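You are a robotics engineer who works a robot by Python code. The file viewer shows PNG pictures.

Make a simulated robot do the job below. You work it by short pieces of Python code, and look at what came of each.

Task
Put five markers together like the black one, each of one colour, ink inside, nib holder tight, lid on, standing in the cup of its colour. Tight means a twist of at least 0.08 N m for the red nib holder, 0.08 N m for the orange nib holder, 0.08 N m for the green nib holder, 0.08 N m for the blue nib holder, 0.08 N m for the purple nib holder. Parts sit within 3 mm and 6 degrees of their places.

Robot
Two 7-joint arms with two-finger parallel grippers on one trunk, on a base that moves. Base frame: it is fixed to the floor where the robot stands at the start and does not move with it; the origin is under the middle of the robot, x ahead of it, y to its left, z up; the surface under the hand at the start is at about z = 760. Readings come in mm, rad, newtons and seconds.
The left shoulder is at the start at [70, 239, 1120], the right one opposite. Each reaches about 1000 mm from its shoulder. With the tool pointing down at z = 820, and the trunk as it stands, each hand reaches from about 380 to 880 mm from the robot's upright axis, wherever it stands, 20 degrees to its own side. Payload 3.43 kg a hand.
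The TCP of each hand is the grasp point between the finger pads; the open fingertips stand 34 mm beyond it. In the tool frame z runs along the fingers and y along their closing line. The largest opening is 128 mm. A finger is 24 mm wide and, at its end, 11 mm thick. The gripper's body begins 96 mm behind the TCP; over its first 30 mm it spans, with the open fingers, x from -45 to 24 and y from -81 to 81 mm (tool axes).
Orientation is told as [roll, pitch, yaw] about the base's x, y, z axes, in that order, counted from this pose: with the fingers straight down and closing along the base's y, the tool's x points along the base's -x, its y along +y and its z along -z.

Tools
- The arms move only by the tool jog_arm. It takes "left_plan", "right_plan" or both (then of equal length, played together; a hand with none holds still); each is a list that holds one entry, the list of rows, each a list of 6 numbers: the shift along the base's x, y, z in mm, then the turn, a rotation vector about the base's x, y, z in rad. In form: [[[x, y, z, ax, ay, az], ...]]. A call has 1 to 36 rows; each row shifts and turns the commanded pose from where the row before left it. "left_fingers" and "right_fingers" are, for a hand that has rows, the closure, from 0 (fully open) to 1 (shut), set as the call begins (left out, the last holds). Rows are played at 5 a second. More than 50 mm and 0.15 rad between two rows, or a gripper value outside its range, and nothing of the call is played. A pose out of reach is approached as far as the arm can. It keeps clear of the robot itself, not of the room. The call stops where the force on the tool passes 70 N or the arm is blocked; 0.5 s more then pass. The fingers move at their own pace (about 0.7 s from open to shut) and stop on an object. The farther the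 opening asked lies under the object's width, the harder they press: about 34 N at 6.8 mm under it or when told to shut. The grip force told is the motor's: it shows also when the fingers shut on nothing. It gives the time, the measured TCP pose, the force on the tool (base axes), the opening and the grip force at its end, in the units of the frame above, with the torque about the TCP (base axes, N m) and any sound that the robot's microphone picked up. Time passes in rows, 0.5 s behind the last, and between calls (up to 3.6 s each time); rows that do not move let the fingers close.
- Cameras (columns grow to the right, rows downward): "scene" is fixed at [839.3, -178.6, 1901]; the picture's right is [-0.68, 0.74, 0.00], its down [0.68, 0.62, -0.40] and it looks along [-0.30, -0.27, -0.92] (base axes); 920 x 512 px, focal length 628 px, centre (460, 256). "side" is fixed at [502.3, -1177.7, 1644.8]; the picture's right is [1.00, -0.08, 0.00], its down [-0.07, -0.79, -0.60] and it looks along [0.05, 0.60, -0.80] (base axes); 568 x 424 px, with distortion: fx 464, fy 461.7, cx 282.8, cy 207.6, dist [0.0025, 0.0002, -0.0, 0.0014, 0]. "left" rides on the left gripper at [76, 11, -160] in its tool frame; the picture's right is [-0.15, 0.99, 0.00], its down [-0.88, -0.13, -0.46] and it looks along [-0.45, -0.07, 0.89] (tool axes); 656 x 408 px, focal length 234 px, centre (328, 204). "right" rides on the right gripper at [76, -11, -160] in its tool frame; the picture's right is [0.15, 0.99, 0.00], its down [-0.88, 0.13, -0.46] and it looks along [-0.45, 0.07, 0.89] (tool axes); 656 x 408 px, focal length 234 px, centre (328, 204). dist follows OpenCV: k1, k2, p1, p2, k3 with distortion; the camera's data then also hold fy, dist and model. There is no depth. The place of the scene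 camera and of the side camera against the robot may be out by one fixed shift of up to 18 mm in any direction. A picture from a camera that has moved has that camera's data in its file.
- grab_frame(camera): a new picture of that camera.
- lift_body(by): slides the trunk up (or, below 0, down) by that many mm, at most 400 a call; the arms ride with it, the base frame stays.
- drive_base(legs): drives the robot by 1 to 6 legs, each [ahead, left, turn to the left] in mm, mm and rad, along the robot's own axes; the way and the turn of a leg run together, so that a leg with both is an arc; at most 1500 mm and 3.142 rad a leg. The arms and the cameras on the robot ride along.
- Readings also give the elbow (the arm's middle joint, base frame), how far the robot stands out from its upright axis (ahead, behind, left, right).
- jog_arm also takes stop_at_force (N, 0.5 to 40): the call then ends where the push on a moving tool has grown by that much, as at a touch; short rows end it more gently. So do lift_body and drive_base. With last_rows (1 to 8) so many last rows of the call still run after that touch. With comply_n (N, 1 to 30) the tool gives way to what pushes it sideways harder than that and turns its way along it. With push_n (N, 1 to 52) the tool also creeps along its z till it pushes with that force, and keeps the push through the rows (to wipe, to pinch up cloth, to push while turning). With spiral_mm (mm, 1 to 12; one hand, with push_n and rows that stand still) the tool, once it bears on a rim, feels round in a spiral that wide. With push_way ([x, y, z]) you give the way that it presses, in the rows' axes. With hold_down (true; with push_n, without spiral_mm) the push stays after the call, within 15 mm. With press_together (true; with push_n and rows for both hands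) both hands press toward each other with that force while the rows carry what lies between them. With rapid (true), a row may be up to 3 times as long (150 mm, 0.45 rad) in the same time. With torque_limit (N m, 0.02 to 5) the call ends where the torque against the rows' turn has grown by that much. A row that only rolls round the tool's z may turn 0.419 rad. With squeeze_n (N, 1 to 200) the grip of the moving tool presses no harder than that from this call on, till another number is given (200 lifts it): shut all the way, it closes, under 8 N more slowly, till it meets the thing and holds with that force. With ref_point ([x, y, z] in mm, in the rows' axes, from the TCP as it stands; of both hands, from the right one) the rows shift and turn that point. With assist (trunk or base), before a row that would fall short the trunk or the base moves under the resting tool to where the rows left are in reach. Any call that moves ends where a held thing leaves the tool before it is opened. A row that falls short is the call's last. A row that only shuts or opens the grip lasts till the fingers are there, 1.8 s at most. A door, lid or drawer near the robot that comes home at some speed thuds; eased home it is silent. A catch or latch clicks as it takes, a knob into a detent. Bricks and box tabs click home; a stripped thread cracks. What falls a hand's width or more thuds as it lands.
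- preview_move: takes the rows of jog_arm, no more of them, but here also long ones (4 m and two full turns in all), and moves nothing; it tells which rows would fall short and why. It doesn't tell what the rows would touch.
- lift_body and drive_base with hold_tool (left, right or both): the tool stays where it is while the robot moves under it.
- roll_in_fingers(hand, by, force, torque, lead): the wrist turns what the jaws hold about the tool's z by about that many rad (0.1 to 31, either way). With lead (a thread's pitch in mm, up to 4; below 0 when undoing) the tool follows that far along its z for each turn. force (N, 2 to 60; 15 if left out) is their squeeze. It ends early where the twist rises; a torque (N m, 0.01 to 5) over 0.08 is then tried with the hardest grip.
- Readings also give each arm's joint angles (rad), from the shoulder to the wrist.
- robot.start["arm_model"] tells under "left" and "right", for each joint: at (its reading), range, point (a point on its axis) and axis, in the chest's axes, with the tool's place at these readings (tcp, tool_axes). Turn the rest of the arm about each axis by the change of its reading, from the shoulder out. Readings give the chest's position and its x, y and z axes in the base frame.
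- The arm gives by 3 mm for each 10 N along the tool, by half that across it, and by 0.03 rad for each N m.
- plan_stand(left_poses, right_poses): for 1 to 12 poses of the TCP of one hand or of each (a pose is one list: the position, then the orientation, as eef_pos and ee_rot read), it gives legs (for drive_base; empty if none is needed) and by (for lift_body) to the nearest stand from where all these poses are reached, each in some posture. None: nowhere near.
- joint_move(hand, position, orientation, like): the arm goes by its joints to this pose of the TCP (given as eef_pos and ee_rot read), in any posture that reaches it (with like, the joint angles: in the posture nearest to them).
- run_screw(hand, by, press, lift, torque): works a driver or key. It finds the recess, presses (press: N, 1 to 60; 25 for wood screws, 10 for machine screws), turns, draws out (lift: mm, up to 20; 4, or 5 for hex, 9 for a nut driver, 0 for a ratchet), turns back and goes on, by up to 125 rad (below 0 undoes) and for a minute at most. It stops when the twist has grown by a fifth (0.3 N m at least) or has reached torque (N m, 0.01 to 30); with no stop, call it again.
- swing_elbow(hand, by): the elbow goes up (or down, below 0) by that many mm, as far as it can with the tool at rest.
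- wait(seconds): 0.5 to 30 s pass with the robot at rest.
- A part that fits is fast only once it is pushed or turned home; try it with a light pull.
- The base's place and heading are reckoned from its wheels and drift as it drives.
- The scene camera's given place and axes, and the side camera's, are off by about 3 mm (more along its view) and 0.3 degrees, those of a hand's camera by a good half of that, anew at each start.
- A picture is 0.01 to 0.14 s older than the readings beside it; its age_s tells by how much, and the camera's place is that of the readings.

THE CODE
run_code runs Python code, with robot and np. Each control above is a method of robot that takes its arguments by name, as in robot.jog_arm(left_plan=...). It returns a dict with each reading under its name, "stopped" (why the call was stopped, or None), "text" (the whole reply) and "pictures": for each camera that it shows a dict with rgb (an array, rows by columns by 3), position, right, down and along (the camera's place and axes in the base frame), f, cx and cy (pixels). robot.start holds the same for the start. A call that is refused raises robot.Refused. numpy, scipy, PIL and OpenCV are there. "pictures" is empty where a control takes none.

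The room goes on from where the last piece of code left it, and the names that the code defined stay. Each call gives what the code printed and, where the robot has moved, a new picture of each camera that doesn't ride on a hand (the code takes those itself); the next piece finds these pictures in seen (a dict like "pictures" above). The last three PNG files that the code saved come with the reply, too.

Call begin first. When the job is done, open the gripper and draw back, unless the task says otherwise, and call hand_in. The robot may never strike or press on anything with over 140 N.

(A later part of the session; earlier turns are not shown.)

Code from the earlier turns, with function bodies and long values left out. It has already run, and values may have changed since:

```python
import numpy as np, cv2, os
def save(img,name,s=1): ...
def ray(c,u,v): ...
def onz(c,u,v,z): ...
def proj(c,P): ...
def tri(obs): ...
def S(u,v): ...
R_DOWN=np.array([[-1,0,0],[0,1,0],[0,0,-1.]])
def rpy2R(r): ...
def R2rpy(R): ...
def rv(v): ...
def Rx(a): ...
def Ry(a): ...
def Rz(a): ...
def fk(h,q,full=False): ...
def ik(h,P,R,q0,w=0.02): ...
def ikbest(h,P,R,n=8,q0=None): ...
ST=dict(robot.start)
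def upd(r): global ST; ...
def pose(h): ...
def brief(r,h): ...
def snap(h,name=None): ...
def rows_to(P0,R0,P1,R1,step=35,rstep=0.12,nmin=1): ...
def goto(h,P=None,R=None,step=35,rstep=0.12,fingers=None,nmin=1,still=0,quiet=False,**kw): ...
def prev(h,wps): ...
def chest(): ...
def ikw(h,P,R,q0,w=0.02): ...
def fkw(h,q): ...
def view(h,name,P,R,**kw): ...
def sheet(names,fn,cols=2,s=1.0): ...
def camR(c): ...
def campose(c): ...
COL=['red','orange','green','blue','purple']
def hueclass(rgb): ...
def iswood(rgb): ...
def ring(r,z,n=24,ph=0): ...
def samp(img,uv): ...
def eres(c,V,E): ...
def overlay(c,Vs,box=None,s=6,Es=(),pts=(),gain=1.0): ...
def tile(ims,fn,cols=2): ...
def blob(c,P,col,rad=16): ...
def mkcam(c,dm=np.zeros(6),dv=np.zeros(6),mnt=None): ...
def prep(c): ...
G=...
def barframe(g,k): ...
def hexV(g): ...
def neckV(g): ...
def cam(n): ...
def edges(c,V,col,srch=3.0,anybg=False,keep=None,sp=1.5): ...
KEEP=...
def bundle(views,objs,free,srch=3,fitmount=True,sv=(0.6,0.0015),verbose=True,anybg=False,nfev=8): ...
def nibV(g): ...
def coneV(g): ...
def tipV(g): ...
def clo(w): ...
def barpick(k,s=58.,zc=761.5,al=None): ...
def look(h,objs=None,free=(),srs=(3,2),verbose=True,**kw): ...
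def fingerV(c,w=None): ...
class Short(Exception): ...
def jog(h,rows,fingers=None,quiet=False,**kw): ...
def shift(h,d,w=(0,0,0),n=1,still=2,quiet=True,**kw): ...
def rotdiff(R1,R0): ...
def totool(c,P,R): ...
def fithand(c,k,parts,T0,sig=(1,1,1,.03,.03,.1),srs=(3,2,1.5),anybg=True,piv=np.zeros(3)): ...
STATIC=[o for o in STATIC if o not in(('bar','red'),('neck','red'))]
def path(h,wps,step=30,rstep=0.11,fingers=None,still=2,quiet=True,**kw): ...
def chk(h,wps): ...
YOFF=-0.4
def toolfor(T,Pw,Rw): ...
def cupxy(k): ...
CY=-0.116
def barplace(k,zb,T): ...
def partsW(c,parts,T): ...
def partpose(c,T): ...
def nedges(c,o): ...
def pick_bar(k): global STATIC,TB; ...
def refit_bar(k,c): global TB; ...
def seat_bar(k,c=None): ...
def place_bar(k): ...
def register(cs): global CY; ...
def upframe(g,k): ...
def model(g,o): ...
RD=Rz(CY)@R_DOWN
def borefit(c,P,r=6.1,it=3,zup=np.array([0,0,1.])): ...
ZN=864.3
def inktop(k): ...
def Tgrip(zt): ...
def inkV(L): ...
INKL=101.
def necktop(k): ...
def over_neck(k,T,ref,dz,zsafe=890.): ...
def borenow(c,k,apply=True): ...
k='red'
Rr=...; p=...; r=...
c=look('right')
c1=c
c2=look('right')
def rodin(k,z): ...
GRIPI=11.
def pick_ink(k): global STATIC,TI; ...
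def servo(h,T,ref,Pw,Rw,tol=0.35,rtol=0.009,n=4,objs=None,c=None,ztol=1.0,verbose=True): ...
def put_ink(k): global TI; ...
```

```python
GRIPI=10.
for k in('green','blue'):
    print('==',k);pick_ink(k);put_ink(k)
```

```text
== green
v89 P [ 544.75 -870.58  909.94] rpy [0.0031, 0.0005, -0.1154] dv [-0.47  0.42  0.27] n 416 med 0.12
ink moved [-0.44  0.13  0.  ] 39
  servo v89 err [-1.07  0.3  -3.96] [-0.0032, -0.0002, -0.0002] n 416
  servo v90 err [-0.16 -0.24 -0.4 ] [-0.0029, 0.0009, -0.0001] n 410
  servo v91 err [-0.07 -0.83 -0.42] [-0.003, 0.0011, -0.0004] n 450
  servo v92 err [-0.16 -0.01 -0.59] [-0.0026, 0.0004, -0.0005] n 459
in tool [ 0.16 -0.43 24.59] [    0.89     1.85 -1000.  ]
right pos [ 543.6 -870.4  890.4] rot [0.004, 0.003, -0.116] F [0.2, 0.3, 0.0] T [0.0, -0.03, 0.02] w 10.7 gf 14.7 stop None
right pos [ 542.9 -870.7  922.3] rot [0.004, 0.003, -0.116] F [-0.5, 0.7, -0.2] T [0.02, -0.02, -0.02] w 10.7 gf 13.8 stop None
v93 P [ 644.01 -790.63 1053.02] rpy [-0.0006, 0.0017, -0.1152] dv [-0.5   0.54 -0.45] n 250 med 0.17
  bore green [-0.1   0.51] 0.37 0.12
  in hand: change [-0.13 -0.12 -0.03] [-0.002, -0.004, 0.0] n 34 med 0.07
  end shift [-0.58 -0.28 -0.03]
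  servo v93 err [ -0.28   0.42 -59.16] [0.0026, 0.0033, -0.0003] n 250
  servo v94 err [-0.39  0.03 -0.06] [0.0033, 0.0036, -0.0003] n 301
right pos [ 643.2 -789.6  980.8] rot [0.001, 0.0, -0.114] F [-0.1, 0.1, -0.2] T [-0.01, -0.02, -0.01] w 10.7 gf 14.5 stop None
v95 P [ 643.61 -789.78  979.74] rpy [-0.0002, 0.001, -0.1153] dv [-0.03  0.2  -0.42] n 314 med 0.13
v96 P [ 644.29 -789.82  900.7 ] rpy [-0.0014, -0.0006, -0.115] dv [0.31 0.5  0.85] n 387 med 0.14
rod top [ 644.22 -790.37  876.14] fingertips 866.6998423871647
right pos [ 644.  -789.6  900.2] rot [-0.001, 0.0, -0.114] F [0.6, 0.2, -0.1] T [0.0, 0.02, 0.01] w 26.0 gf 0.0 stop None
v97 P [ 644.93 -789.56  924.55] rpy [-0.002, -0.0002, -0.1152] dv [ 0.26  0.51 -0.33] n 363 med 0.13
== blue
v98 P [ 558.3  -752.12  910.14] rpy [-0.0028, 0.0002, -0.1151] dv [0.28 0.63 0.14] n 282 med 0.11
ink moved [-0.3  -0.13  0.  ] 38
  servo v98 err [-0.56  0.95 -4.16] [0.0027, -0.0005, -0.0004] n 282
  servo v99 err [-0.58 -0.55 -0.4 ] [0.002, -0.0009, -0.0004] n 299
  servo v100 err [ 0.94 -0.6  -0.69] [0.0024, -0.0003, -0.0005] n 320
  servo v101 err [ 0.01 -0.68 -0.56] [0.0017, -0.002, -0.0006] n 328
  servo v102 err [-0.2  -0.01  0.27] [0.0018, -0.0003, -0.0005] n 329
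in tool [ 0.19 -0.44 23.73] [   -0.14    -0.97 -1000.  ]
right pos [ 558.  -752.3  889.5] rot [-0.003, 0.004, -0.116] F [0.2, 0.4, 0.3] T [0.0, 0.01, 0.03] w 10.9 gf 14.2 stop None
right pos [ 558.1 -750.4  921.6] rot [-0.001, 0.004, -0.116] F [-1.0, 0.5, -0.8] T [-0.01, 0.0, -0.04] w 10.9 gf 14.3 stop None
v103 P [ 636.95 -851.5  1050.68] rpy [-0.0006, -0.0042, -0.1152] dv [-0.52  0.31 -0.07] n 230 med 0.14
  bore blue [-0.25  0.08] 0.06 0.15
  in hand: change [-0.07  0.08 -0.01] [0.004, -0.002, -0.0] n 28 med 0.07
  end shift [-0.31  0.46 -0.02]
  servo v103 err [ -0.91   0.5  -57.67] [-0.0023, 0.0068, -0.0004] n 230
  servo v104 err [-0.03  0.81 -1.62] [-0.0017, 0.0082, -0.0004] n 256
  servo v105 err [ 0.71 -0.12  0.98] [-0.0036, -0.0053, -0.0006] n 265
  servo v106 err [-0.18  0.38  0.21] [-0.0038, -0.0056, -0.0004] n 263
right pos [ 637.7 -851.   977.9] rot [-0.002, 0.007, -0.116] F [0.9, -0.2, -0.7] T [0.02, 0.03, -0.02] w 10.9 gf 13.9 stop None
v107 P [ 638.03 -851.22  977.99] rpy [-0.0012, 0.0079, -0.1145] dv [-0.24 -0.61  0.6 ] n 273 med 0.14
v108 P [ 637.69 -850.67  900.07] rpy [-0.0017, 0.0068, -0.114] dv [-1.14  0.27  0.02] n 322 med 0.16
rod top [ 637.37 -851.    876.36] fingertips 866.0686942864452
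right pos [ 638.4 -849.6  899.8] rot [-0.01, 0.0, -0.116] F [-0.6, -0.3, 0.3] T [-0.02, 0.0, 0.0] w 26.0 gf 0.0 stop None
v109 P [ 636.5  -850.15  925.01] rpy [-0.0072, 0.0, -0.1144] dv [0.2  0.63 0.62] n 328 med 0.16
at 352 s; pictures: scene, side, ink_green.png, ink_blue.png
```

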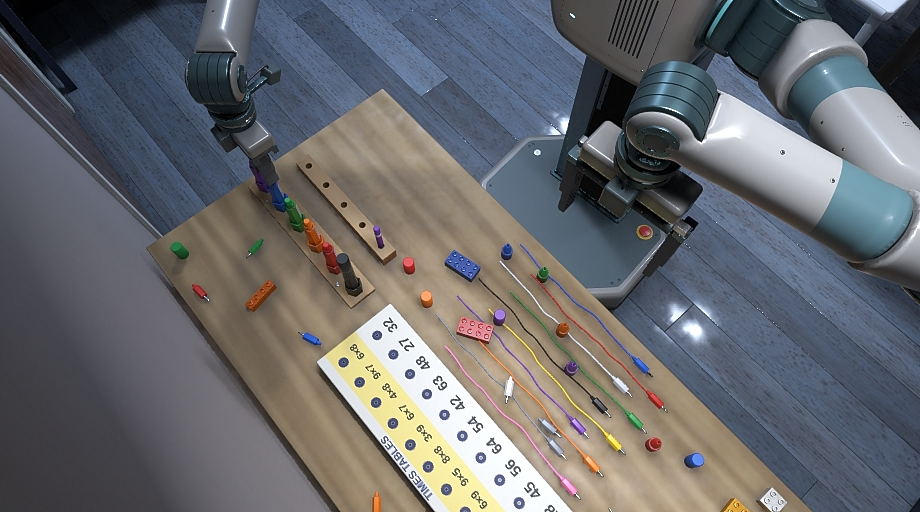

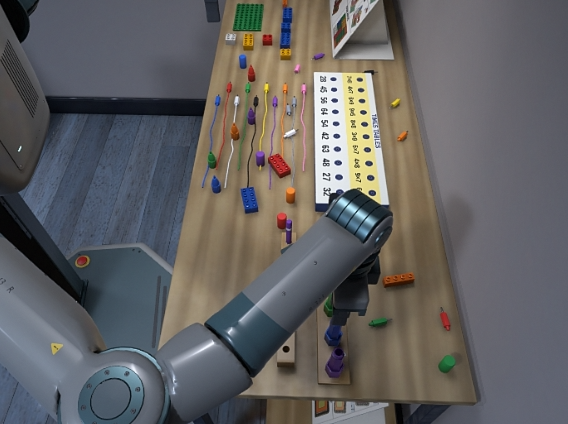

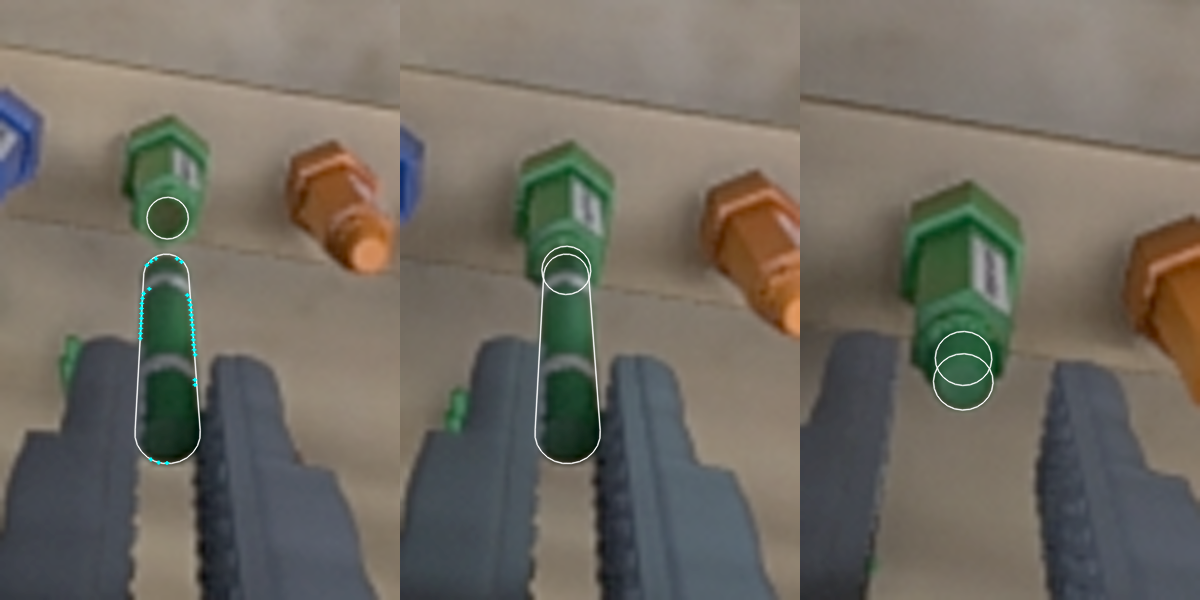

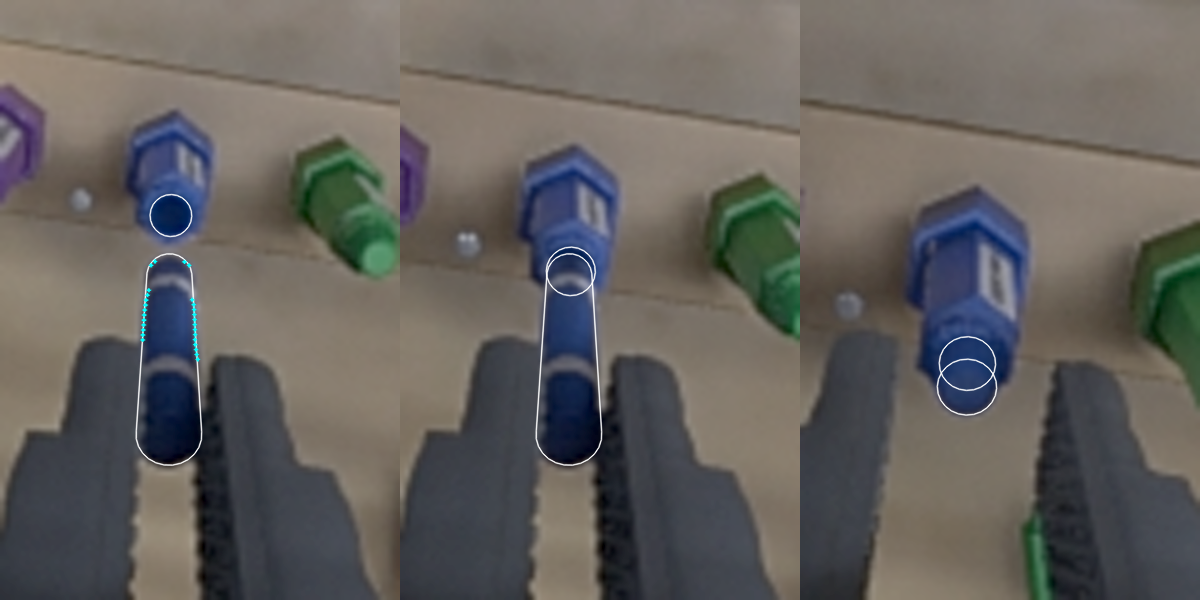

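```python
GRIPI=9.
pick_ink('purple');put_ink('purple')
RS=Rz(CY)@Ry(-1.0)@R_DOWN
wps=[((620,-860,970),RD),((650,-790,950),Rz(CY)@Ry(-0.6)@R_DOWN),((650,-790,925),RS)]
chk('right',wps);path('right',wps,fingers=clo(100))
c=look('right');print(c['position'])
save(overlay(c,[ring(G['inkr'],876)+[G['upx'+k],G['upy'+k],0] for k in COL],box=[80,0,600,230],s=3,gain=1.3),'o1.png')
```

```text
v110 P [ 573.55 -631.11  913.42] rpy [0.0015, 0.0001, -0.1152] dv [-0.62  0.47 -0.23] n 267 med 0.1
ink moved [-0.11 -0.23  0.  ] 38
  servo v110 err [-1.68 -1.12 -6.44] [-0.0015, 0.0001, -0.0003] n 267
  servo v111 err [-1.4   0.28 -0.87] [-0.0019, 0.0013, -0.0] n 271
  servo v112 err [ 1.4  -0.01 -0.01] [-0.0025, 0.0022, 0.0001] n 300
  servo v113 err [ 0.53  0.87 -0.03] [-0.0023, 0.0014, 0.0001] n 296
  servo v114 err [ 0.16 -0.43 -0.08] [-0.0017, 0.0016, 0.0002] n 299
in tool [-0.21 -0.8  25.08] [  -2.03    4.37 -999.99]
right pos [ 571.9 -631.4  891.6] rot [0.0, 0.001, -0.115] F [-0.8, 0.3, 0.0] T [-0.03, -0.02, -0.02] w 10.7 gf 14.4 stop None
right pos [ 572.3 -631.4  922.2] rot [0.0, 0.001, -0.115] F [-0.2, 0.3, 0.3] T [0.01, 0.02, -0.03] w 10.7 gf 15.1 stop None
v115 P [ 629.74 -910.98 1053.07] rpy [0.0027, 0.0029, -0.1157] dv [-0.53  0.51 -0.16] n 202 med 0.14
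  bore purple [ 0.3 -0.3] 0.17 0.13
  in hand: change [-0.09 -0.16 -0.01] [-0.004, -0.003, 0.0] n 31 med 0.07
  end shift [-0.39 -0.58 -0.01]
  servo v115 err [  0.84   0.25 -58.71] [0.0012, -0.0021, 0.0002] n 202
  servo v116 err [-0.48 -0.64  0.86] [-0.0047, 0.0019, 0.0003] n 230
  servo v117 err [-0.05 -0.49 -0.08] [-0.0044, 0.0037, 0.0005] n 231
  servo v118 err [-0.75  0.46  0.44] [-0.0052, 0.0039, -0.0004] n 221
  servo v119 err [-0.56  0.57  0.33] [-0.0046, 0.0037, 0.0004] n 225
right pos [ 629.7 -911.3  980.6] rot [0.007, -0.003, -0.118] F [0.8, 0.1, -1.0] T [0.01, 0.01, 0.02] w 10.7 gf 14.5 stop None
v120 P [ 629.94 -911.36  980.98] rpy [0.0091, -0.0021, -0.1155] dv [-0.44  0.42  0.34] n 244 med 0.12
   !! stopped in row 7 (right hand): the force on the tool changed by as much as was asked; the commanded pose now lies on the row's line, as far along as the tool got
right pos [ 629.  -911.6  901. ] rot [0.007, -0.005, -0.118] F [-0.4, 0.3, 0.7] T [-0.02, -0.04, -0.02] w 10.7 gf 15.2 stop stopped in row 7 (right hand): the force on the tool changed by as much as was asked; the commanded pose now lies on the row's line, as far along as the tool got
v121 P [ 628.85 -911.86  901.79] rpy [0.0089, -0.0044, -0.1159] dv [-0.36 -0.02  0.34] n 204 med 0.14
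rod top [ 629.22 -912.25  876.73] fingertips 867.7933291931436
right pos [ 629.3 -911.3  900.9] rot [0.008, -0.001, -0.115] F [-0.3, -0.2, 0.1] T [0.0, 0.01, 0.01] w 26.0 gf 0.0 stop None
v122 P [ 629.14 -912.73  925.59] rpy [0.0102, -0.002, -0.1156] dv [0.53 0.2  0.16] n 244 med 0.12
v123 P [ 649.87 -787.51  927.03] rpy [-0.001, -1.0026, -0.1194] dv [-1.24 -0.05  0.08] n 284 med 0.27
[ 474.67 -778.6   948.22]
at 384 s; pictures: scene, side, ink_purple.png, o1.png
```

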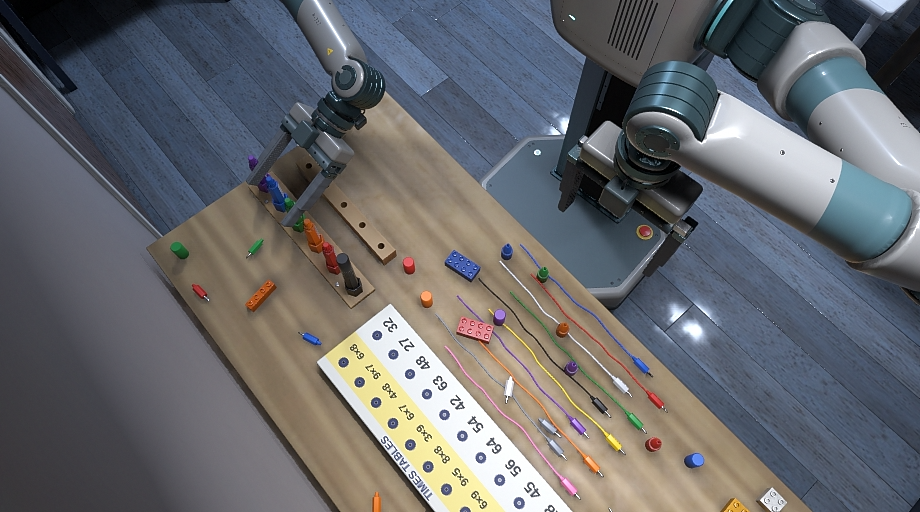

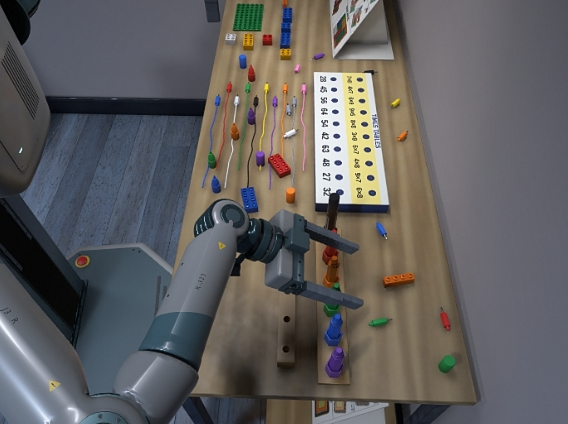

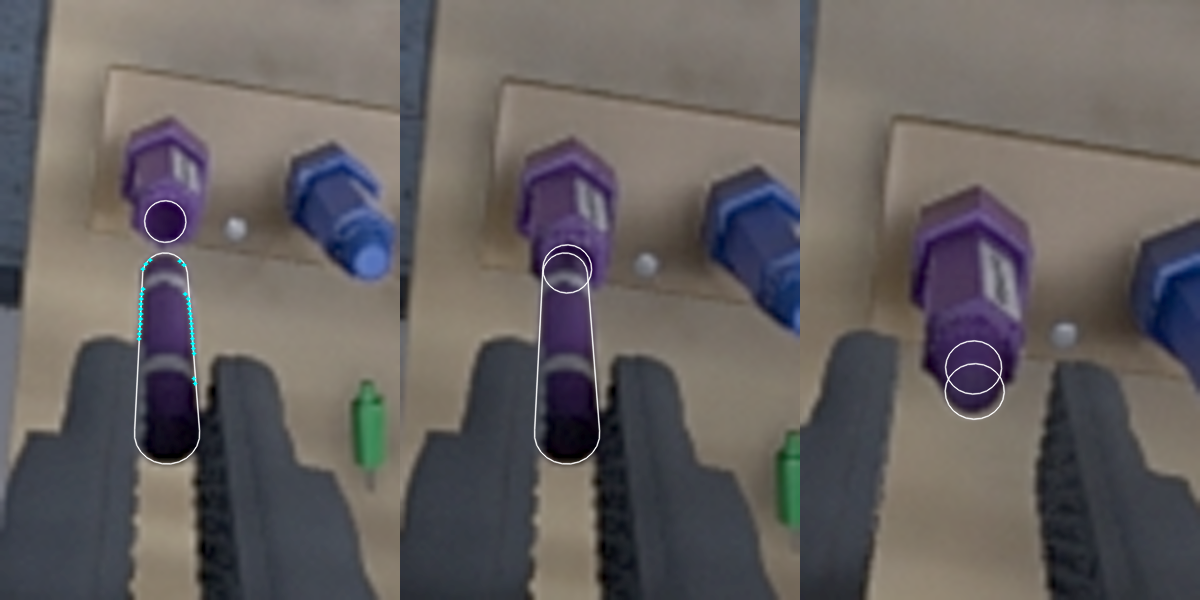

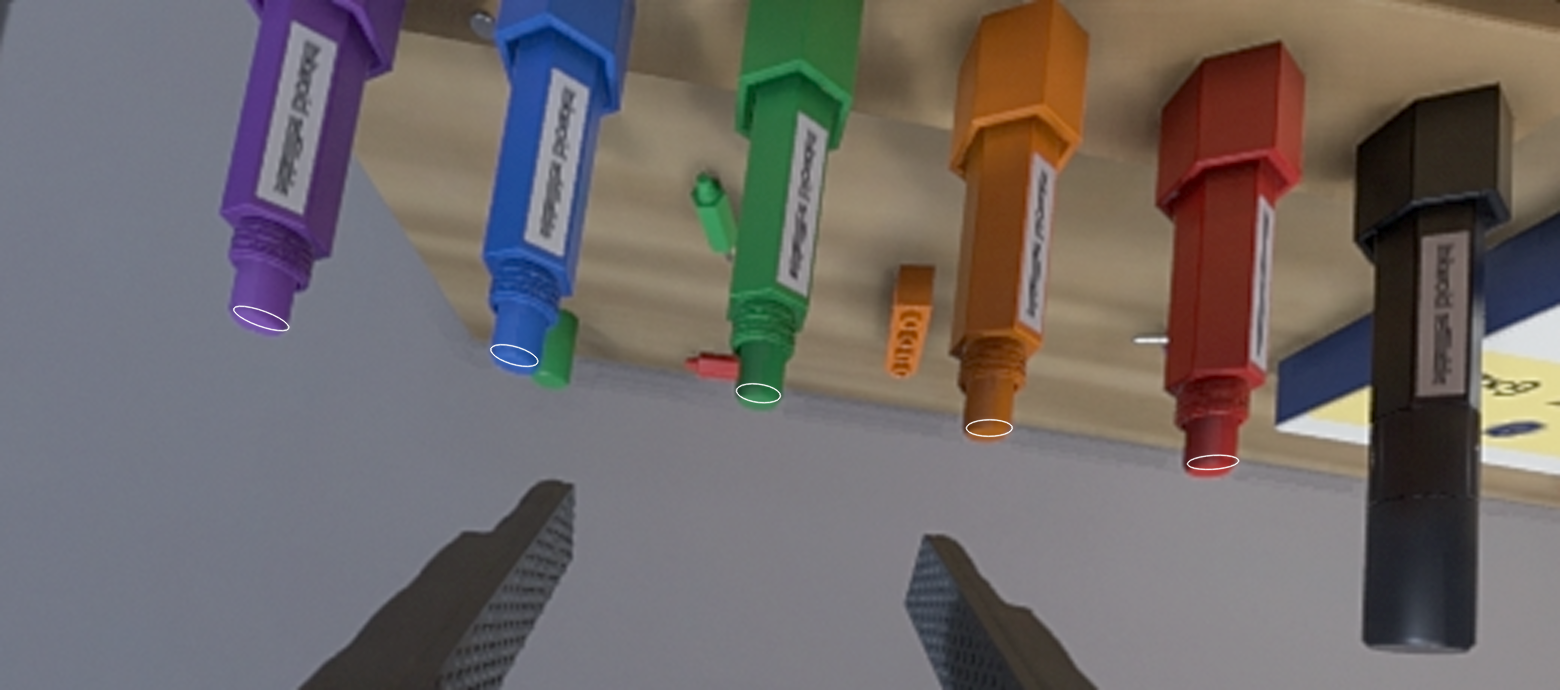

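```python
Pl,Rl=pose('left')
chk('left',[((480,0,1100),R_DOWN)]);goto('left',(480,0,1100),R_DOWN,quiet=True)
def nibbot(k): return np.array([G['nibx'+k],G['niby'+k],G['zt']])
def nibO(k): return [(t,k) for t in('nib','cone','tip')]
NIBP=[(nibV(G),None),(coneV(G),KEEP['cone']),(tipV(G),KEEP['tip'])]
k='blue';T=Tgrip(34+5.)
P,R=toolfor(T,nibbot(k)+[0,0,70],Rz(CY))
wps=[((600,-760,975),Rz(CY)@Ry(-0.5)@R_DOWN),((500,-620,960),RD),((P[0],P[1],920),R),(P,R)]
chk('right',wps+[(P-[0,0,70],R)]);path('right',wps,fingers=clo(40))
old=nibbot(k)
c=look('right',objs=STATIC+nibO(k)+nibO('green'),free=['nibx'+k,'niby'+k,'nibxgreen','nibygreen'],srs=(4,3,2));print(nibbot(k)-old,[nedges(c,o) for o in nibO(k)],ST['right_joint angles'])
save(overlay(c,[model(G,o) for o,E in c['Es']]+fingerV(c),box=[180,40,520,260],s=4,gain=1.2),'o1.png')
```

```text
v124 P [ 410.59 -447.88  867.38] rpy [0.0033, 0.0027, -0.1116] dv [0.12 0.1  0.16] n 127 med 0.12
[0. 0. 0.] [0, 0, 0] [1.318, 0.14, -1.562, 1.983, 1.326, -1.641, 1.943]
at 392 s; pictures: scene, side, o1.png
```

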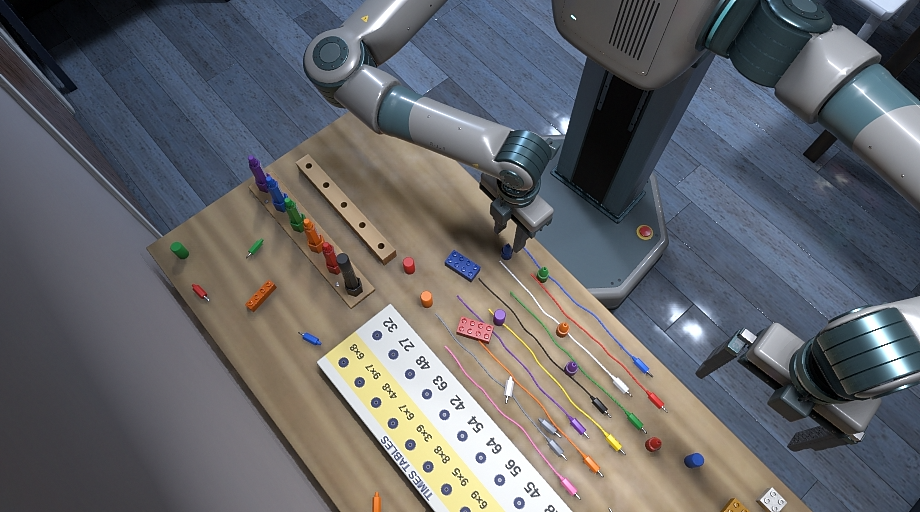

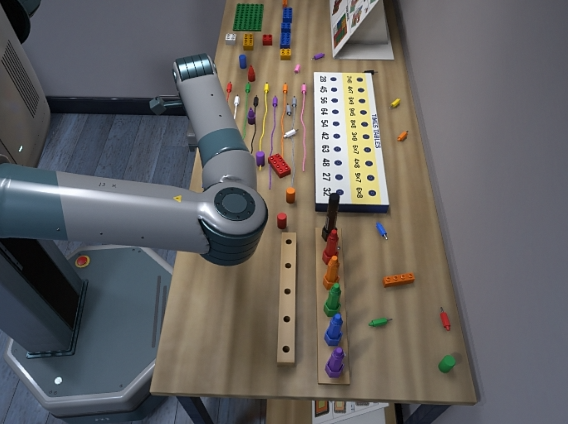

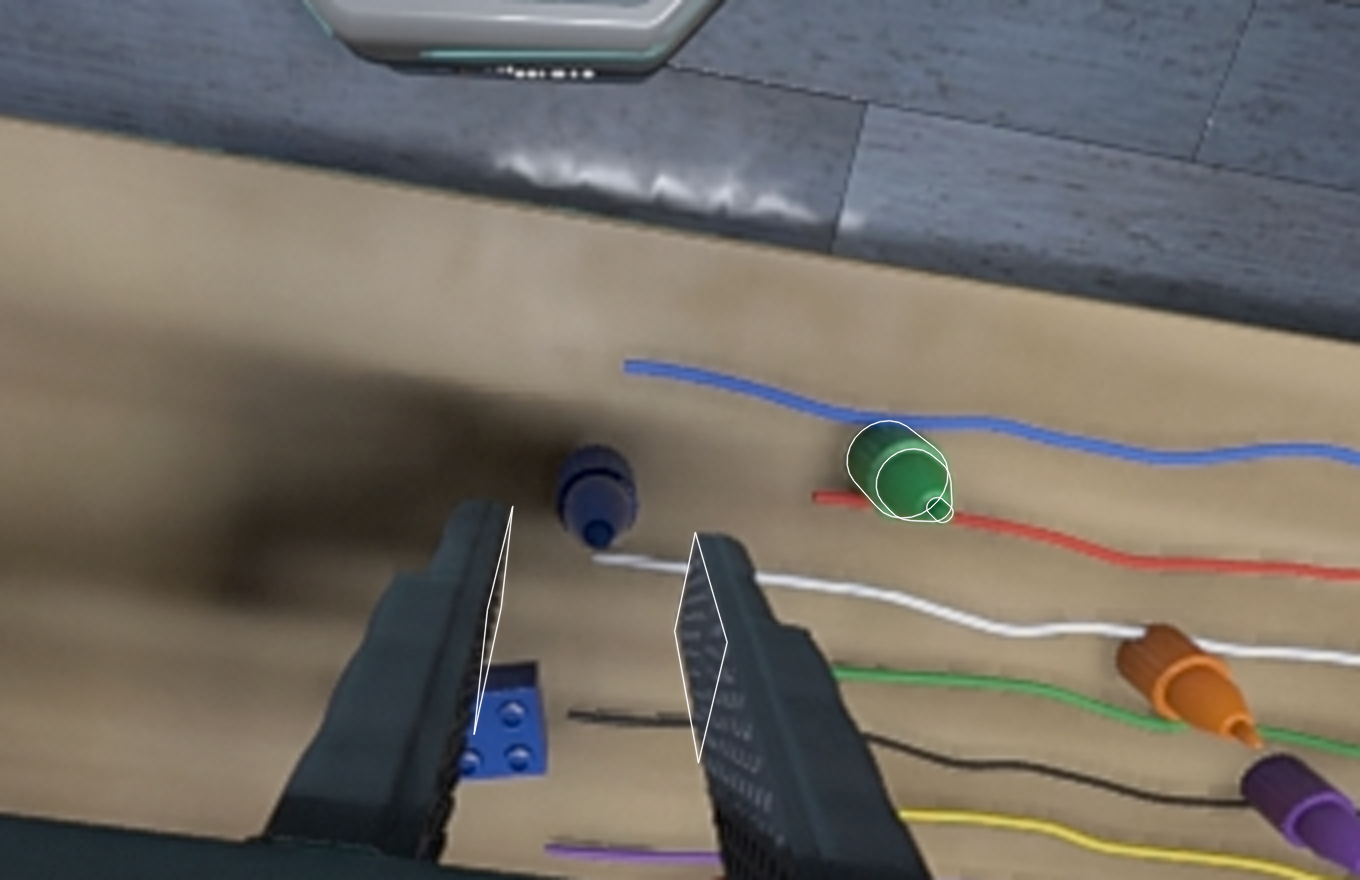

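```python
def hueclass(rgb):
    a=np.clip(np.asarray(rgb,np.float32),0,255).reshape(-1,1,3)/255.
    hsv=cv2.cvtColor(a,cv2.COLOR_RGB2HSV).reshape(-1,3);H,S_,V=hsv.T
    out=np.full(len(H),-1)
    out[((H<10)|(H>335))&(S_>0.3)&(V>0.07)]=0
    out[(H>=14)&(H<33)&(S_>0.6)&(V>0.12)]=1
    out[(H>100)&(H<165)&(S_>0.25)&(V>0.06)]=2
    out[(H>205)&(H<245)&(S_>0.27)&(V>0.08)]=3
    out[(H>255)&(H<300)&(S_>0.25)&(V>0.07)]=4
    return out.reshape(np.shape(rgb)[:-1])
def iswood(rgb):
    a=np.clip(np.asarray(rgb,np.float32),0,255).reshape(-1,1,3)/255.
    H,S_,V=cv2.cvtColor(a,cv2.COLOR_RGB2HSV).reshape(-1,3).T
    return ((H>20)&(H<58)&(S_>0.08)&(S_<0.6)&(V>0.08)).reshape(np.shape(rgb)[:-1])
def graspview(h,k,t,T,dz,tol=0.5,n=3,ztol=1.0):
    """bring the grip frame over the standing part, measuring the part anew in each picture"""
    O=nibO(k) if t=='nib' else [('lid',k)];fr=[t+'x'+k,t+'y'+k]
    for i in range(n+1):
        c=look(h,objs=[o for o in STATIC if o not in O]+O,free=fr,srs=(4,3,2),verbose=False)
        ne=sum(nedges(c,o) for o in O)
        tgt=np.array([G[fr[0]],G[fr[1]],G['zt']+dz]);p,Rr=partpose(c,T);d=tgt-p;w=np.cross(Rr[:,2],[0,0,1.])
        print('  ',c['name'],'part',tgt[:2],'err',d,np.round(w,4).tolist(),'edges',ne);assert ne>=15
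        if (np.linalg.norm(d[:2])<tol and abs(d[2])<ztol and np.abs(w).max()<0.008) or i==n: break
        if np.abs(w).max()<0.006: w=np.zeros(3)
        dd=d-(rv(w)@(p-c['P'])-(p-c['P']))
        if np.linalg.norm(dd)<2 and not w.any(): dd*=0.75
        shift(h,dd,w,n=max(1,int(np.ceil(np.linalg.norm(dd)/12))))
    c['d']=d
    return c
c=graspview('right',k,'nib',T,62,tol=1.0,n=2)
r=shift('right',c['d']-[0,0,62],n=10,stop_at_force=3);assert not r['stopped']
c=graspview('right',k,'nib',T,0,tol=0.45)
save(overlay(c,[model(G,o) for o in nibO(k)]+fingerV(c),box=[270,110,390,230],s=8,gain=1.6,Es=[E for o,E in c['Es']]),'o1.png')
```

```text
v125 part [ 411.24 -447.45] err [ 0.77  0.74 -6.39] [-0.0037, -0.0024, 0.0] edges 37
   v126 part [ 411.52 -446.8 ] err [-0.52  1.52 -0.45] [-0.0048, -0.0017, 0.0] edges 37
   v127 part [ 411.59 -447.48] err [-0.14  0.55 -0.22] [-0.004, -0.0024, 0.0] edges 39
   v128 part [ 411.92 -447.16] err [-0.59 -0.17 -2.24] [-0.0049, -0.003, 0.0] edges 31
   v129 part [ 411.57 -447.23] err [ 0.23 -0.99  0.54] [-0.005, -0.0021, 0.0] edges 23
   v130 part [ 411.44 -447.17] err [-0.22  0.55  0.98] [-0.0045, -0.0008, 0.0] edges 28
   v131 part [ 412.09 -447.13] err [ 0.59 -0.56 -0.89] [-0.0051, -0.0025, 0.0] edges 26
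at 399 s; pictures: scene, side, o1.png
```

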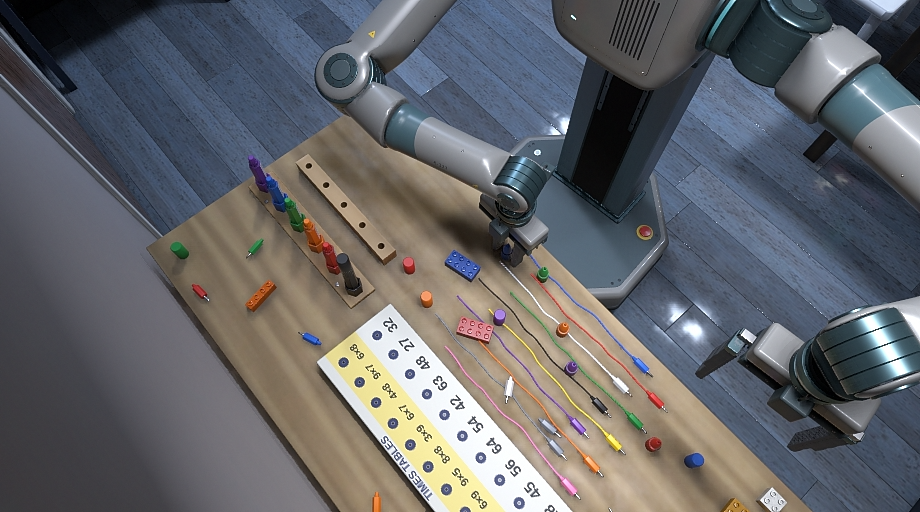

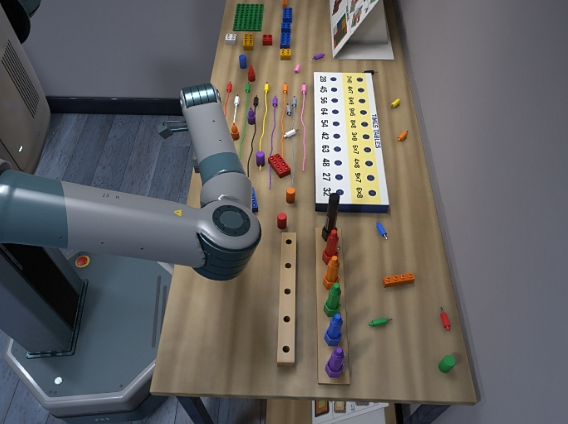

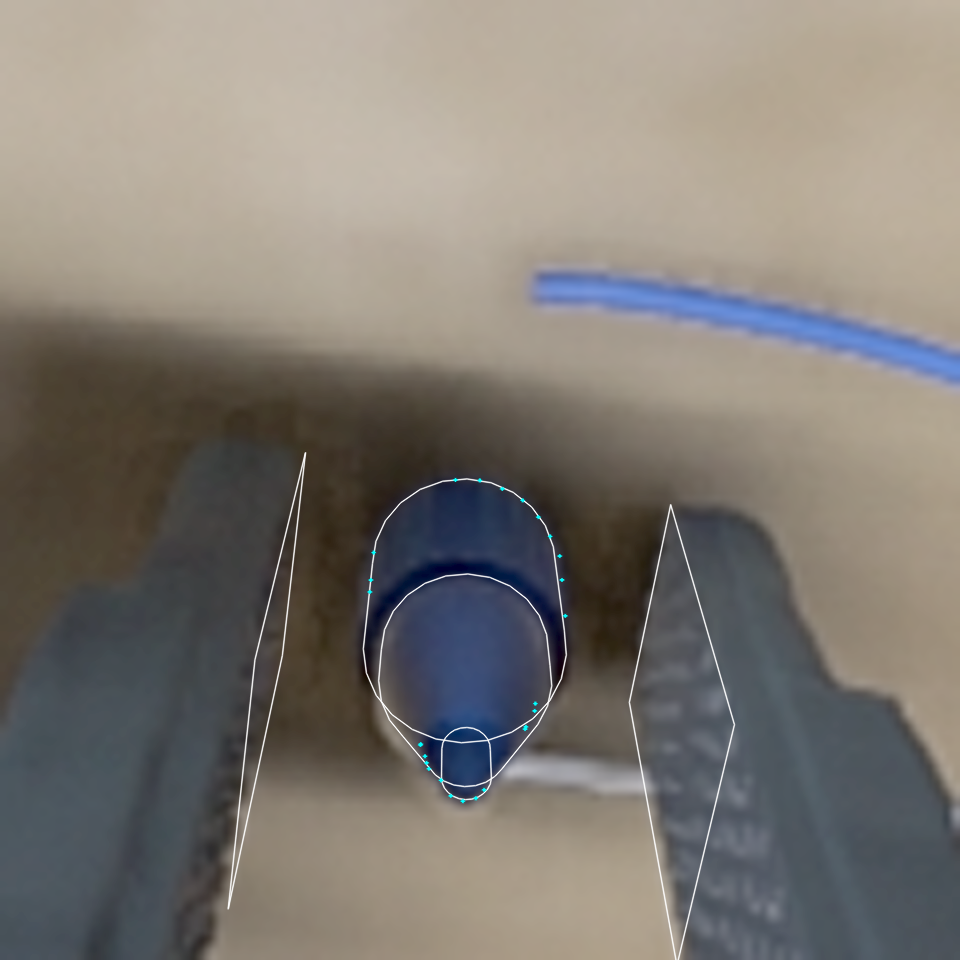

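```python
def grip_standing(h,c,k,t,sq,yoff=None):
    yoff=YOFF if yoff is None else yoff
    bot=np.array([G[t+'x'+k],G[t+'y'+k],G['zt']])
    p,Rr=totool(c,bot,np.eye(3));zt=Rr[:,2].copy();zt[1]=0;zt/=np.linalg.norm(zt)
    T=(np.array([p[0],yoff,p[2]]),rv(np.cross([0,0,-1],zt))@R_DOWN.T);print('in tool',p,Rr[:,2]*1000)
    jog(h,[[0]*6]*7,fingers=1,squeeze_n=sq)
    r=shift(h,(0,0,20),n=4,still=0,stop_at_force=6,quiet=False);assert not r['stopped']
    assert 19<ST[h+'_grip_width']<22.5
    return T
TN=grip_standing('right',c,k,'nib',12)
c=over_neck(k,TN,(0,0,0),35,zsafe=935)
print(ST['right_joint angles'])
TN1,Vs,Es_=fithand(c,k,NIBP,TN,sig=(.5,.3,.3,.005,.005,.001),anybg=False)
im1=overlay(c,Vs+[model(G,o) for o in[('up',k),('upneck',k)]],box=[285,100,385,230],s=6,gain=1.4,Es=Es_)
c=servo('right',TN,(0,0,0),necktop(k)+[0,0,17],Rz(CY),c=c,tol=0.45,n=4)
tile([im1,overlay(c,partsW(c,NIBP,TN)+[model(G,o) for o in[('up',k),('upneck',k)]],box=[285,100,385,230],s=6,gain=1.4)],'o1.png')
```

```text
in tool [-0.65 -0.89 39.88] [   3.03    4.84 -999.98]
right pos [ 412.1 -445.7  799.9] rot [0.005, 0.001, -0.113] F [0.6, -0.4, 0.0] T [-0.01, 0.02, 0.02] w 21.1 gf 10.1 stop None
right pos [ 411.8 -446.4  818.9] rot [0.005, 0.001, -0.111] F [-0.2, 0.3, -0.2] T [0.0, -0.02, 0.0] w 21.1 gf 10.3 stop None
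v132 P [ 635.95 -852.89  939.99] rpy [-0.0045, -0.0025, -0.1206] dv [ 0.06  0.96 -0.18] n 283 med 0.15
[1.487, 0.833, -1.464, 1.567, 1.506, -1.614, 0.848]
  in hand: change [ 0.23 -0.03  0.04] [0.0, -0.0, 0.0] n 4 med 0.46
  servo v132 err [  0.04   2.47 -18.81] [0.0051, 0.0049, 0.0051] n 283
  servo v133 err [ 1.11 -0.74  1.23] [-0.0005, -0.0022, 0.0045] n 303
  servo v134 err [ 0.93 -0.6  -0.17] [-0.0006, -0.0025, 0.0052] n 304
  servo v135 err [-0.98 -0.27 -0.18] [-0.001, -0.0027, 0.005] n 302
  servo v136 err [ 0.09 -0.22 -0.21] [-0.0017, -0.0029, 0.0049] n 303
at 412 s; pictures: scene, side, o1.png
```

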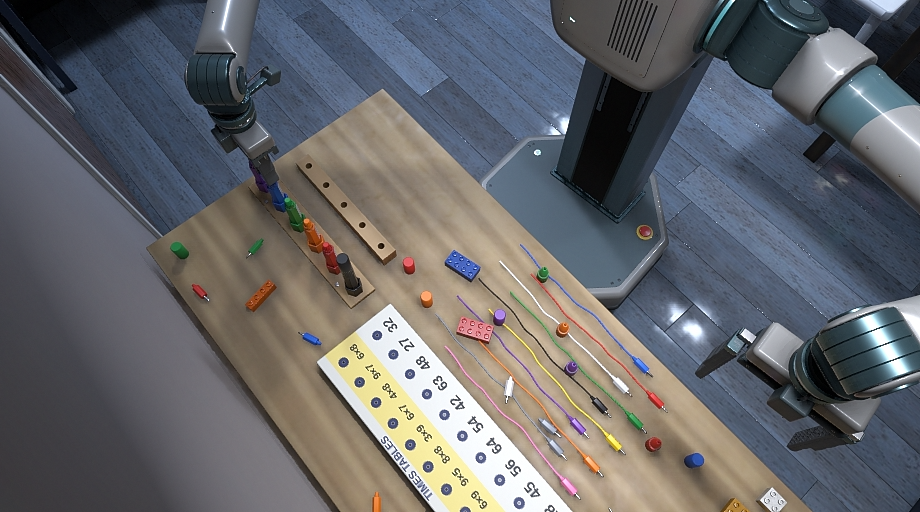

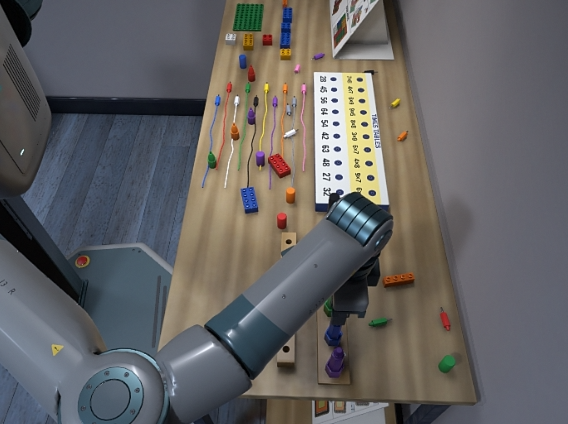

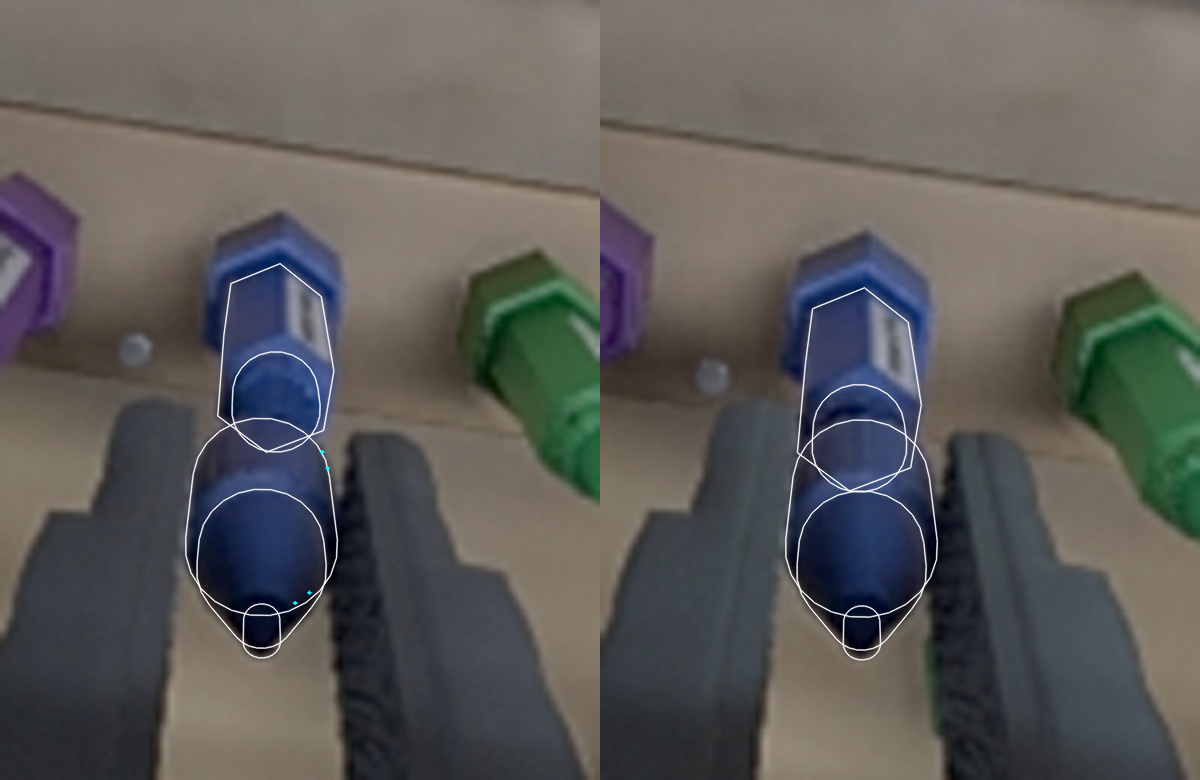

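```python
r=shift('right',(0,0,-14),n=7,still=2,stop_at_force=2.5,quiet=False);assert not r['stopped']
c=servo('right',TN,(0,0,0),necktop(k)+[0,0,3],Rz(CY),tol=0.5,n=2)
r=shift('right',(0,0,-12),n=14,still=0,stop_at_force=3,quiet=False)
c=look('right');p,Rr=partpose(c,TN);print('nib bottom',p,p-necktop(k))
save(overlay(c,partsW(c,NIBP,TN)+[model(G,o) for o in[('up',k),('upneck',k)]],box=[285,100,385,230],s=6,gain=1.4),'o1.png')
```

```text
right pos [ 634.9 -851.2  907.5] rot [-0.001, 0.005, -0.121] F [1.0, -0.4, -1.1] T [-0.01, 0.01, -0.01] w 21.1 gf 10.8 stop None
  servo v137 err [ 1.11 -0.16 -0.55] [-0.001, -0.0021, 0.0047] n 301
  servo v138 err [-0.99  0.42  0.13] [-0.0008, -0.0028, 0.0049] n 304
  servo v139 err [-0.39 -0.21 -0.02] [-0.0013, -0.0025, 0.0045] n 300
   !! stopped in row 6 (right hand): the force on the tool changed by as much as was asked; the commanded pose now lies on the row's line, as far along as the tool got
right pos [ 635.2 -851.2  904.6] rot [-0.001, 0.005, -0.121] F [-0.3, -0.3, 0.2] T [0.02, -0.02, 0.03] w 21.1 gf 9.9 stop stopped in row 6 (right hand): the force on the tool changed by as much as was asked; the commanded pose now lies on the row's line, as far along as the tool got
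v140 P [ 636.48 -850.91  904.97] rpy [0.0009, 0.0058, -0.1206] dv [0.7  0.59 0.6 ] n 301 med 0.16
nib bottom [ 636.85 -851.32  865.08] [ 0.19 -0.24  0.78]
at 417 s; pictures: scene, side, o1.png
```

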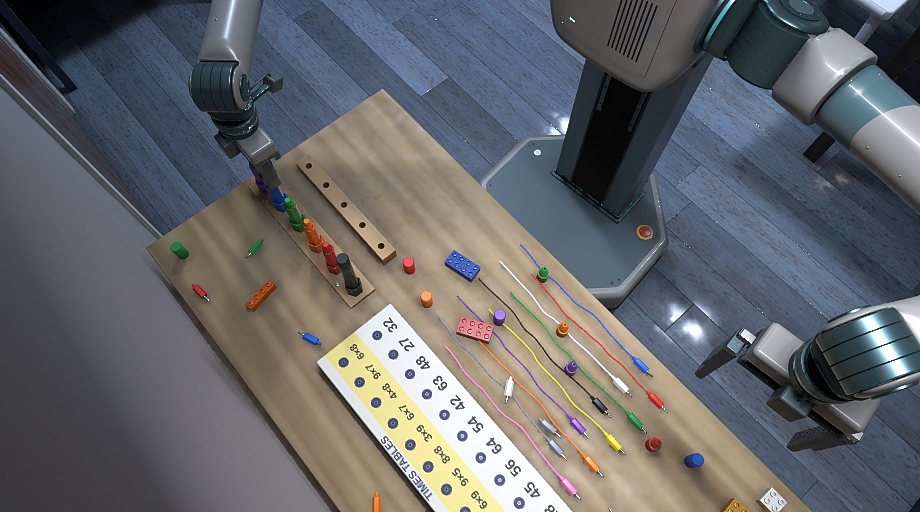

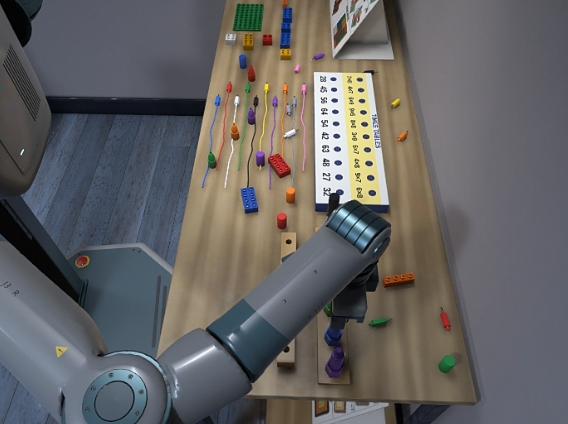

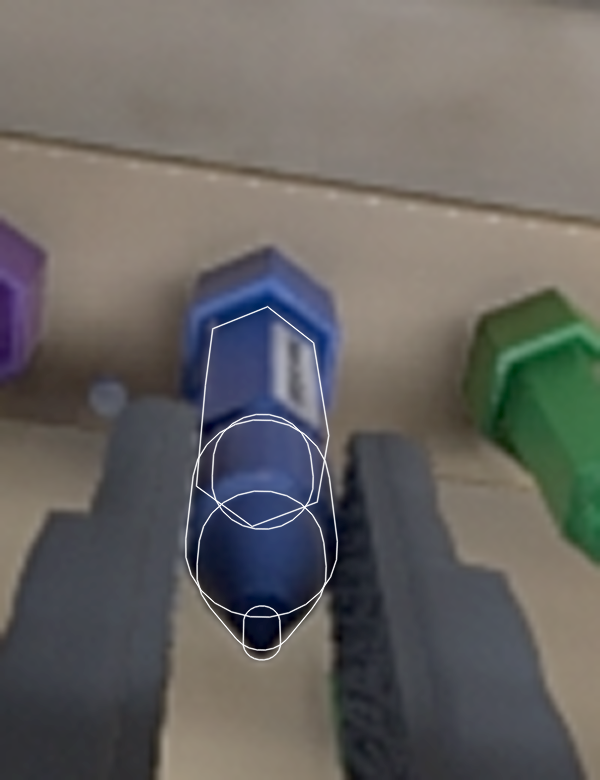

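```python
r=jog('right',[[0]*6]*8,push_n=5,spiral_mm=2)
c=look('right');p,Rr=partpose(c,TN);print('nib bottom',p,p-necktop(k))
save(overlay(c,partsW(c,NIBP,TN)+[model(G,o) for o in[('up',k),('upneck',k)]],box=[285,100,385,230],s=6,gain=1.4),'o1.png')
```

```text
!! the right tool went since the first touch: [1.4, -0.1, -5.2]
right pos [ 636.8 -851.   899.8] rot [-0.001, 0.005, -0.139] F [-0.4, 1.0, 4.8] T [0.03, 0.01, 0.01] w 21.1 gf 10.0 stop None
v141 P [ 638.01 -850.86  899.65] rpy [-0.0018, 0.0059, -0.1388] dv [0.27 0.06 0.08] n 307 med 0.19
nib bottom [ 638.36 -851.38  859.76] [ 1.7  -0.3  -4.54]
at 434 s; pictures: scene, side, o1.png
```

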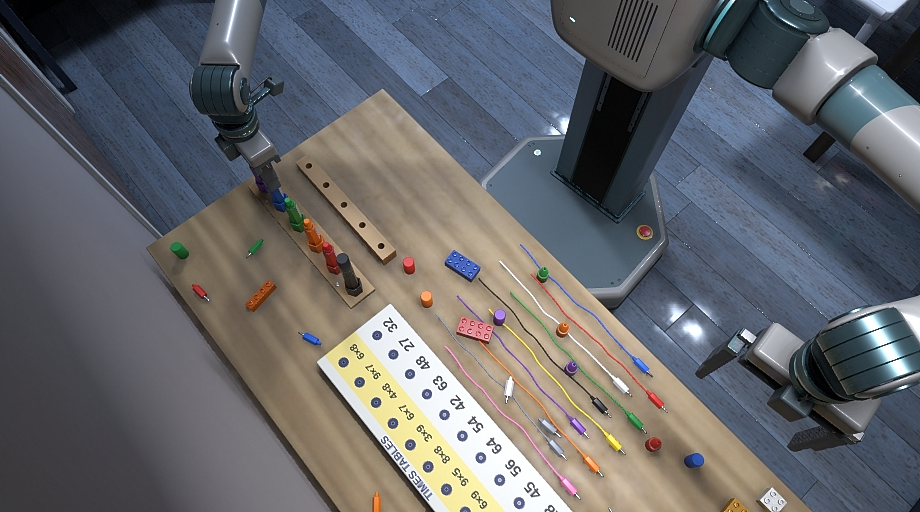

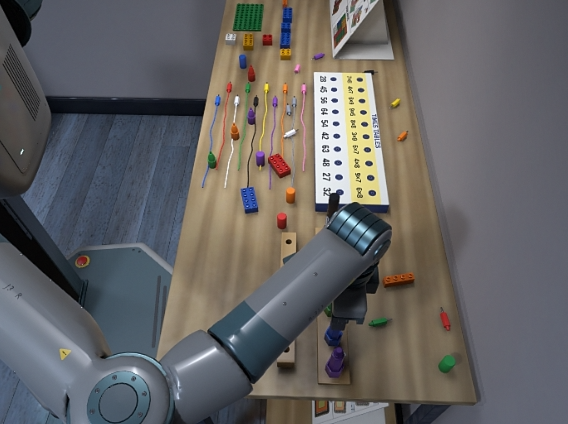

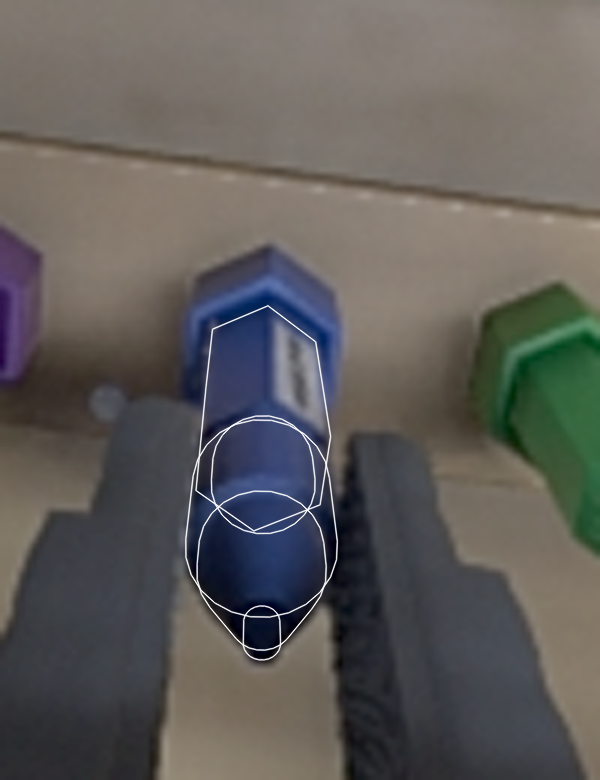

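```python
def turn(h,ang,step=0.15,**kw):
    P,R=pose(h);n=int(np.ceil(abs(ang)/step));ax=R[:,2]*0+np.array([0,0,-1.])
    return jog(h,[[0,0,0,*(ax*ang/n)]]*n+[[0]*6]*2,**kw)
def nibz(c):
    p,Rr=partpose(c,TN);print('   nib',p,'off',p[:2]-cupxy(k),'tilt',np.round(Rr[:2,2],4).tolist(),'q7',ST['right_joint angles'][6]);return p
r=turn('right',1.9,push_n=4,torque_limit=0.1)
c=look('right');nibz(c)
save(overlay(c,partsW(c,NIBP,TN),box=[255,100,415,240],s=5,gain=1.4),'o1.png')
```

```text
right pos [ 638.7 -850.4  898.8] rot [-0.002, 0.009, -2.021] F [-0.8, -0.3, 1.9] T [-0.03, 0.02, -0.01] w 21.1 gf 9.5 stop None
v142 P [ 637.67 -851.64  898.76] rpy [-0.0024, 0.0078, -2.0224] dv [-0.49 -0.27 -0.04] n 161 med 0.2
   nib [ 637.08 -851.72  858.87] off [ 0.01 -0.12] tilt [0.0001, -0.0054] q7 2.719
at 438 s; pictures: scene, side, o1.png
```

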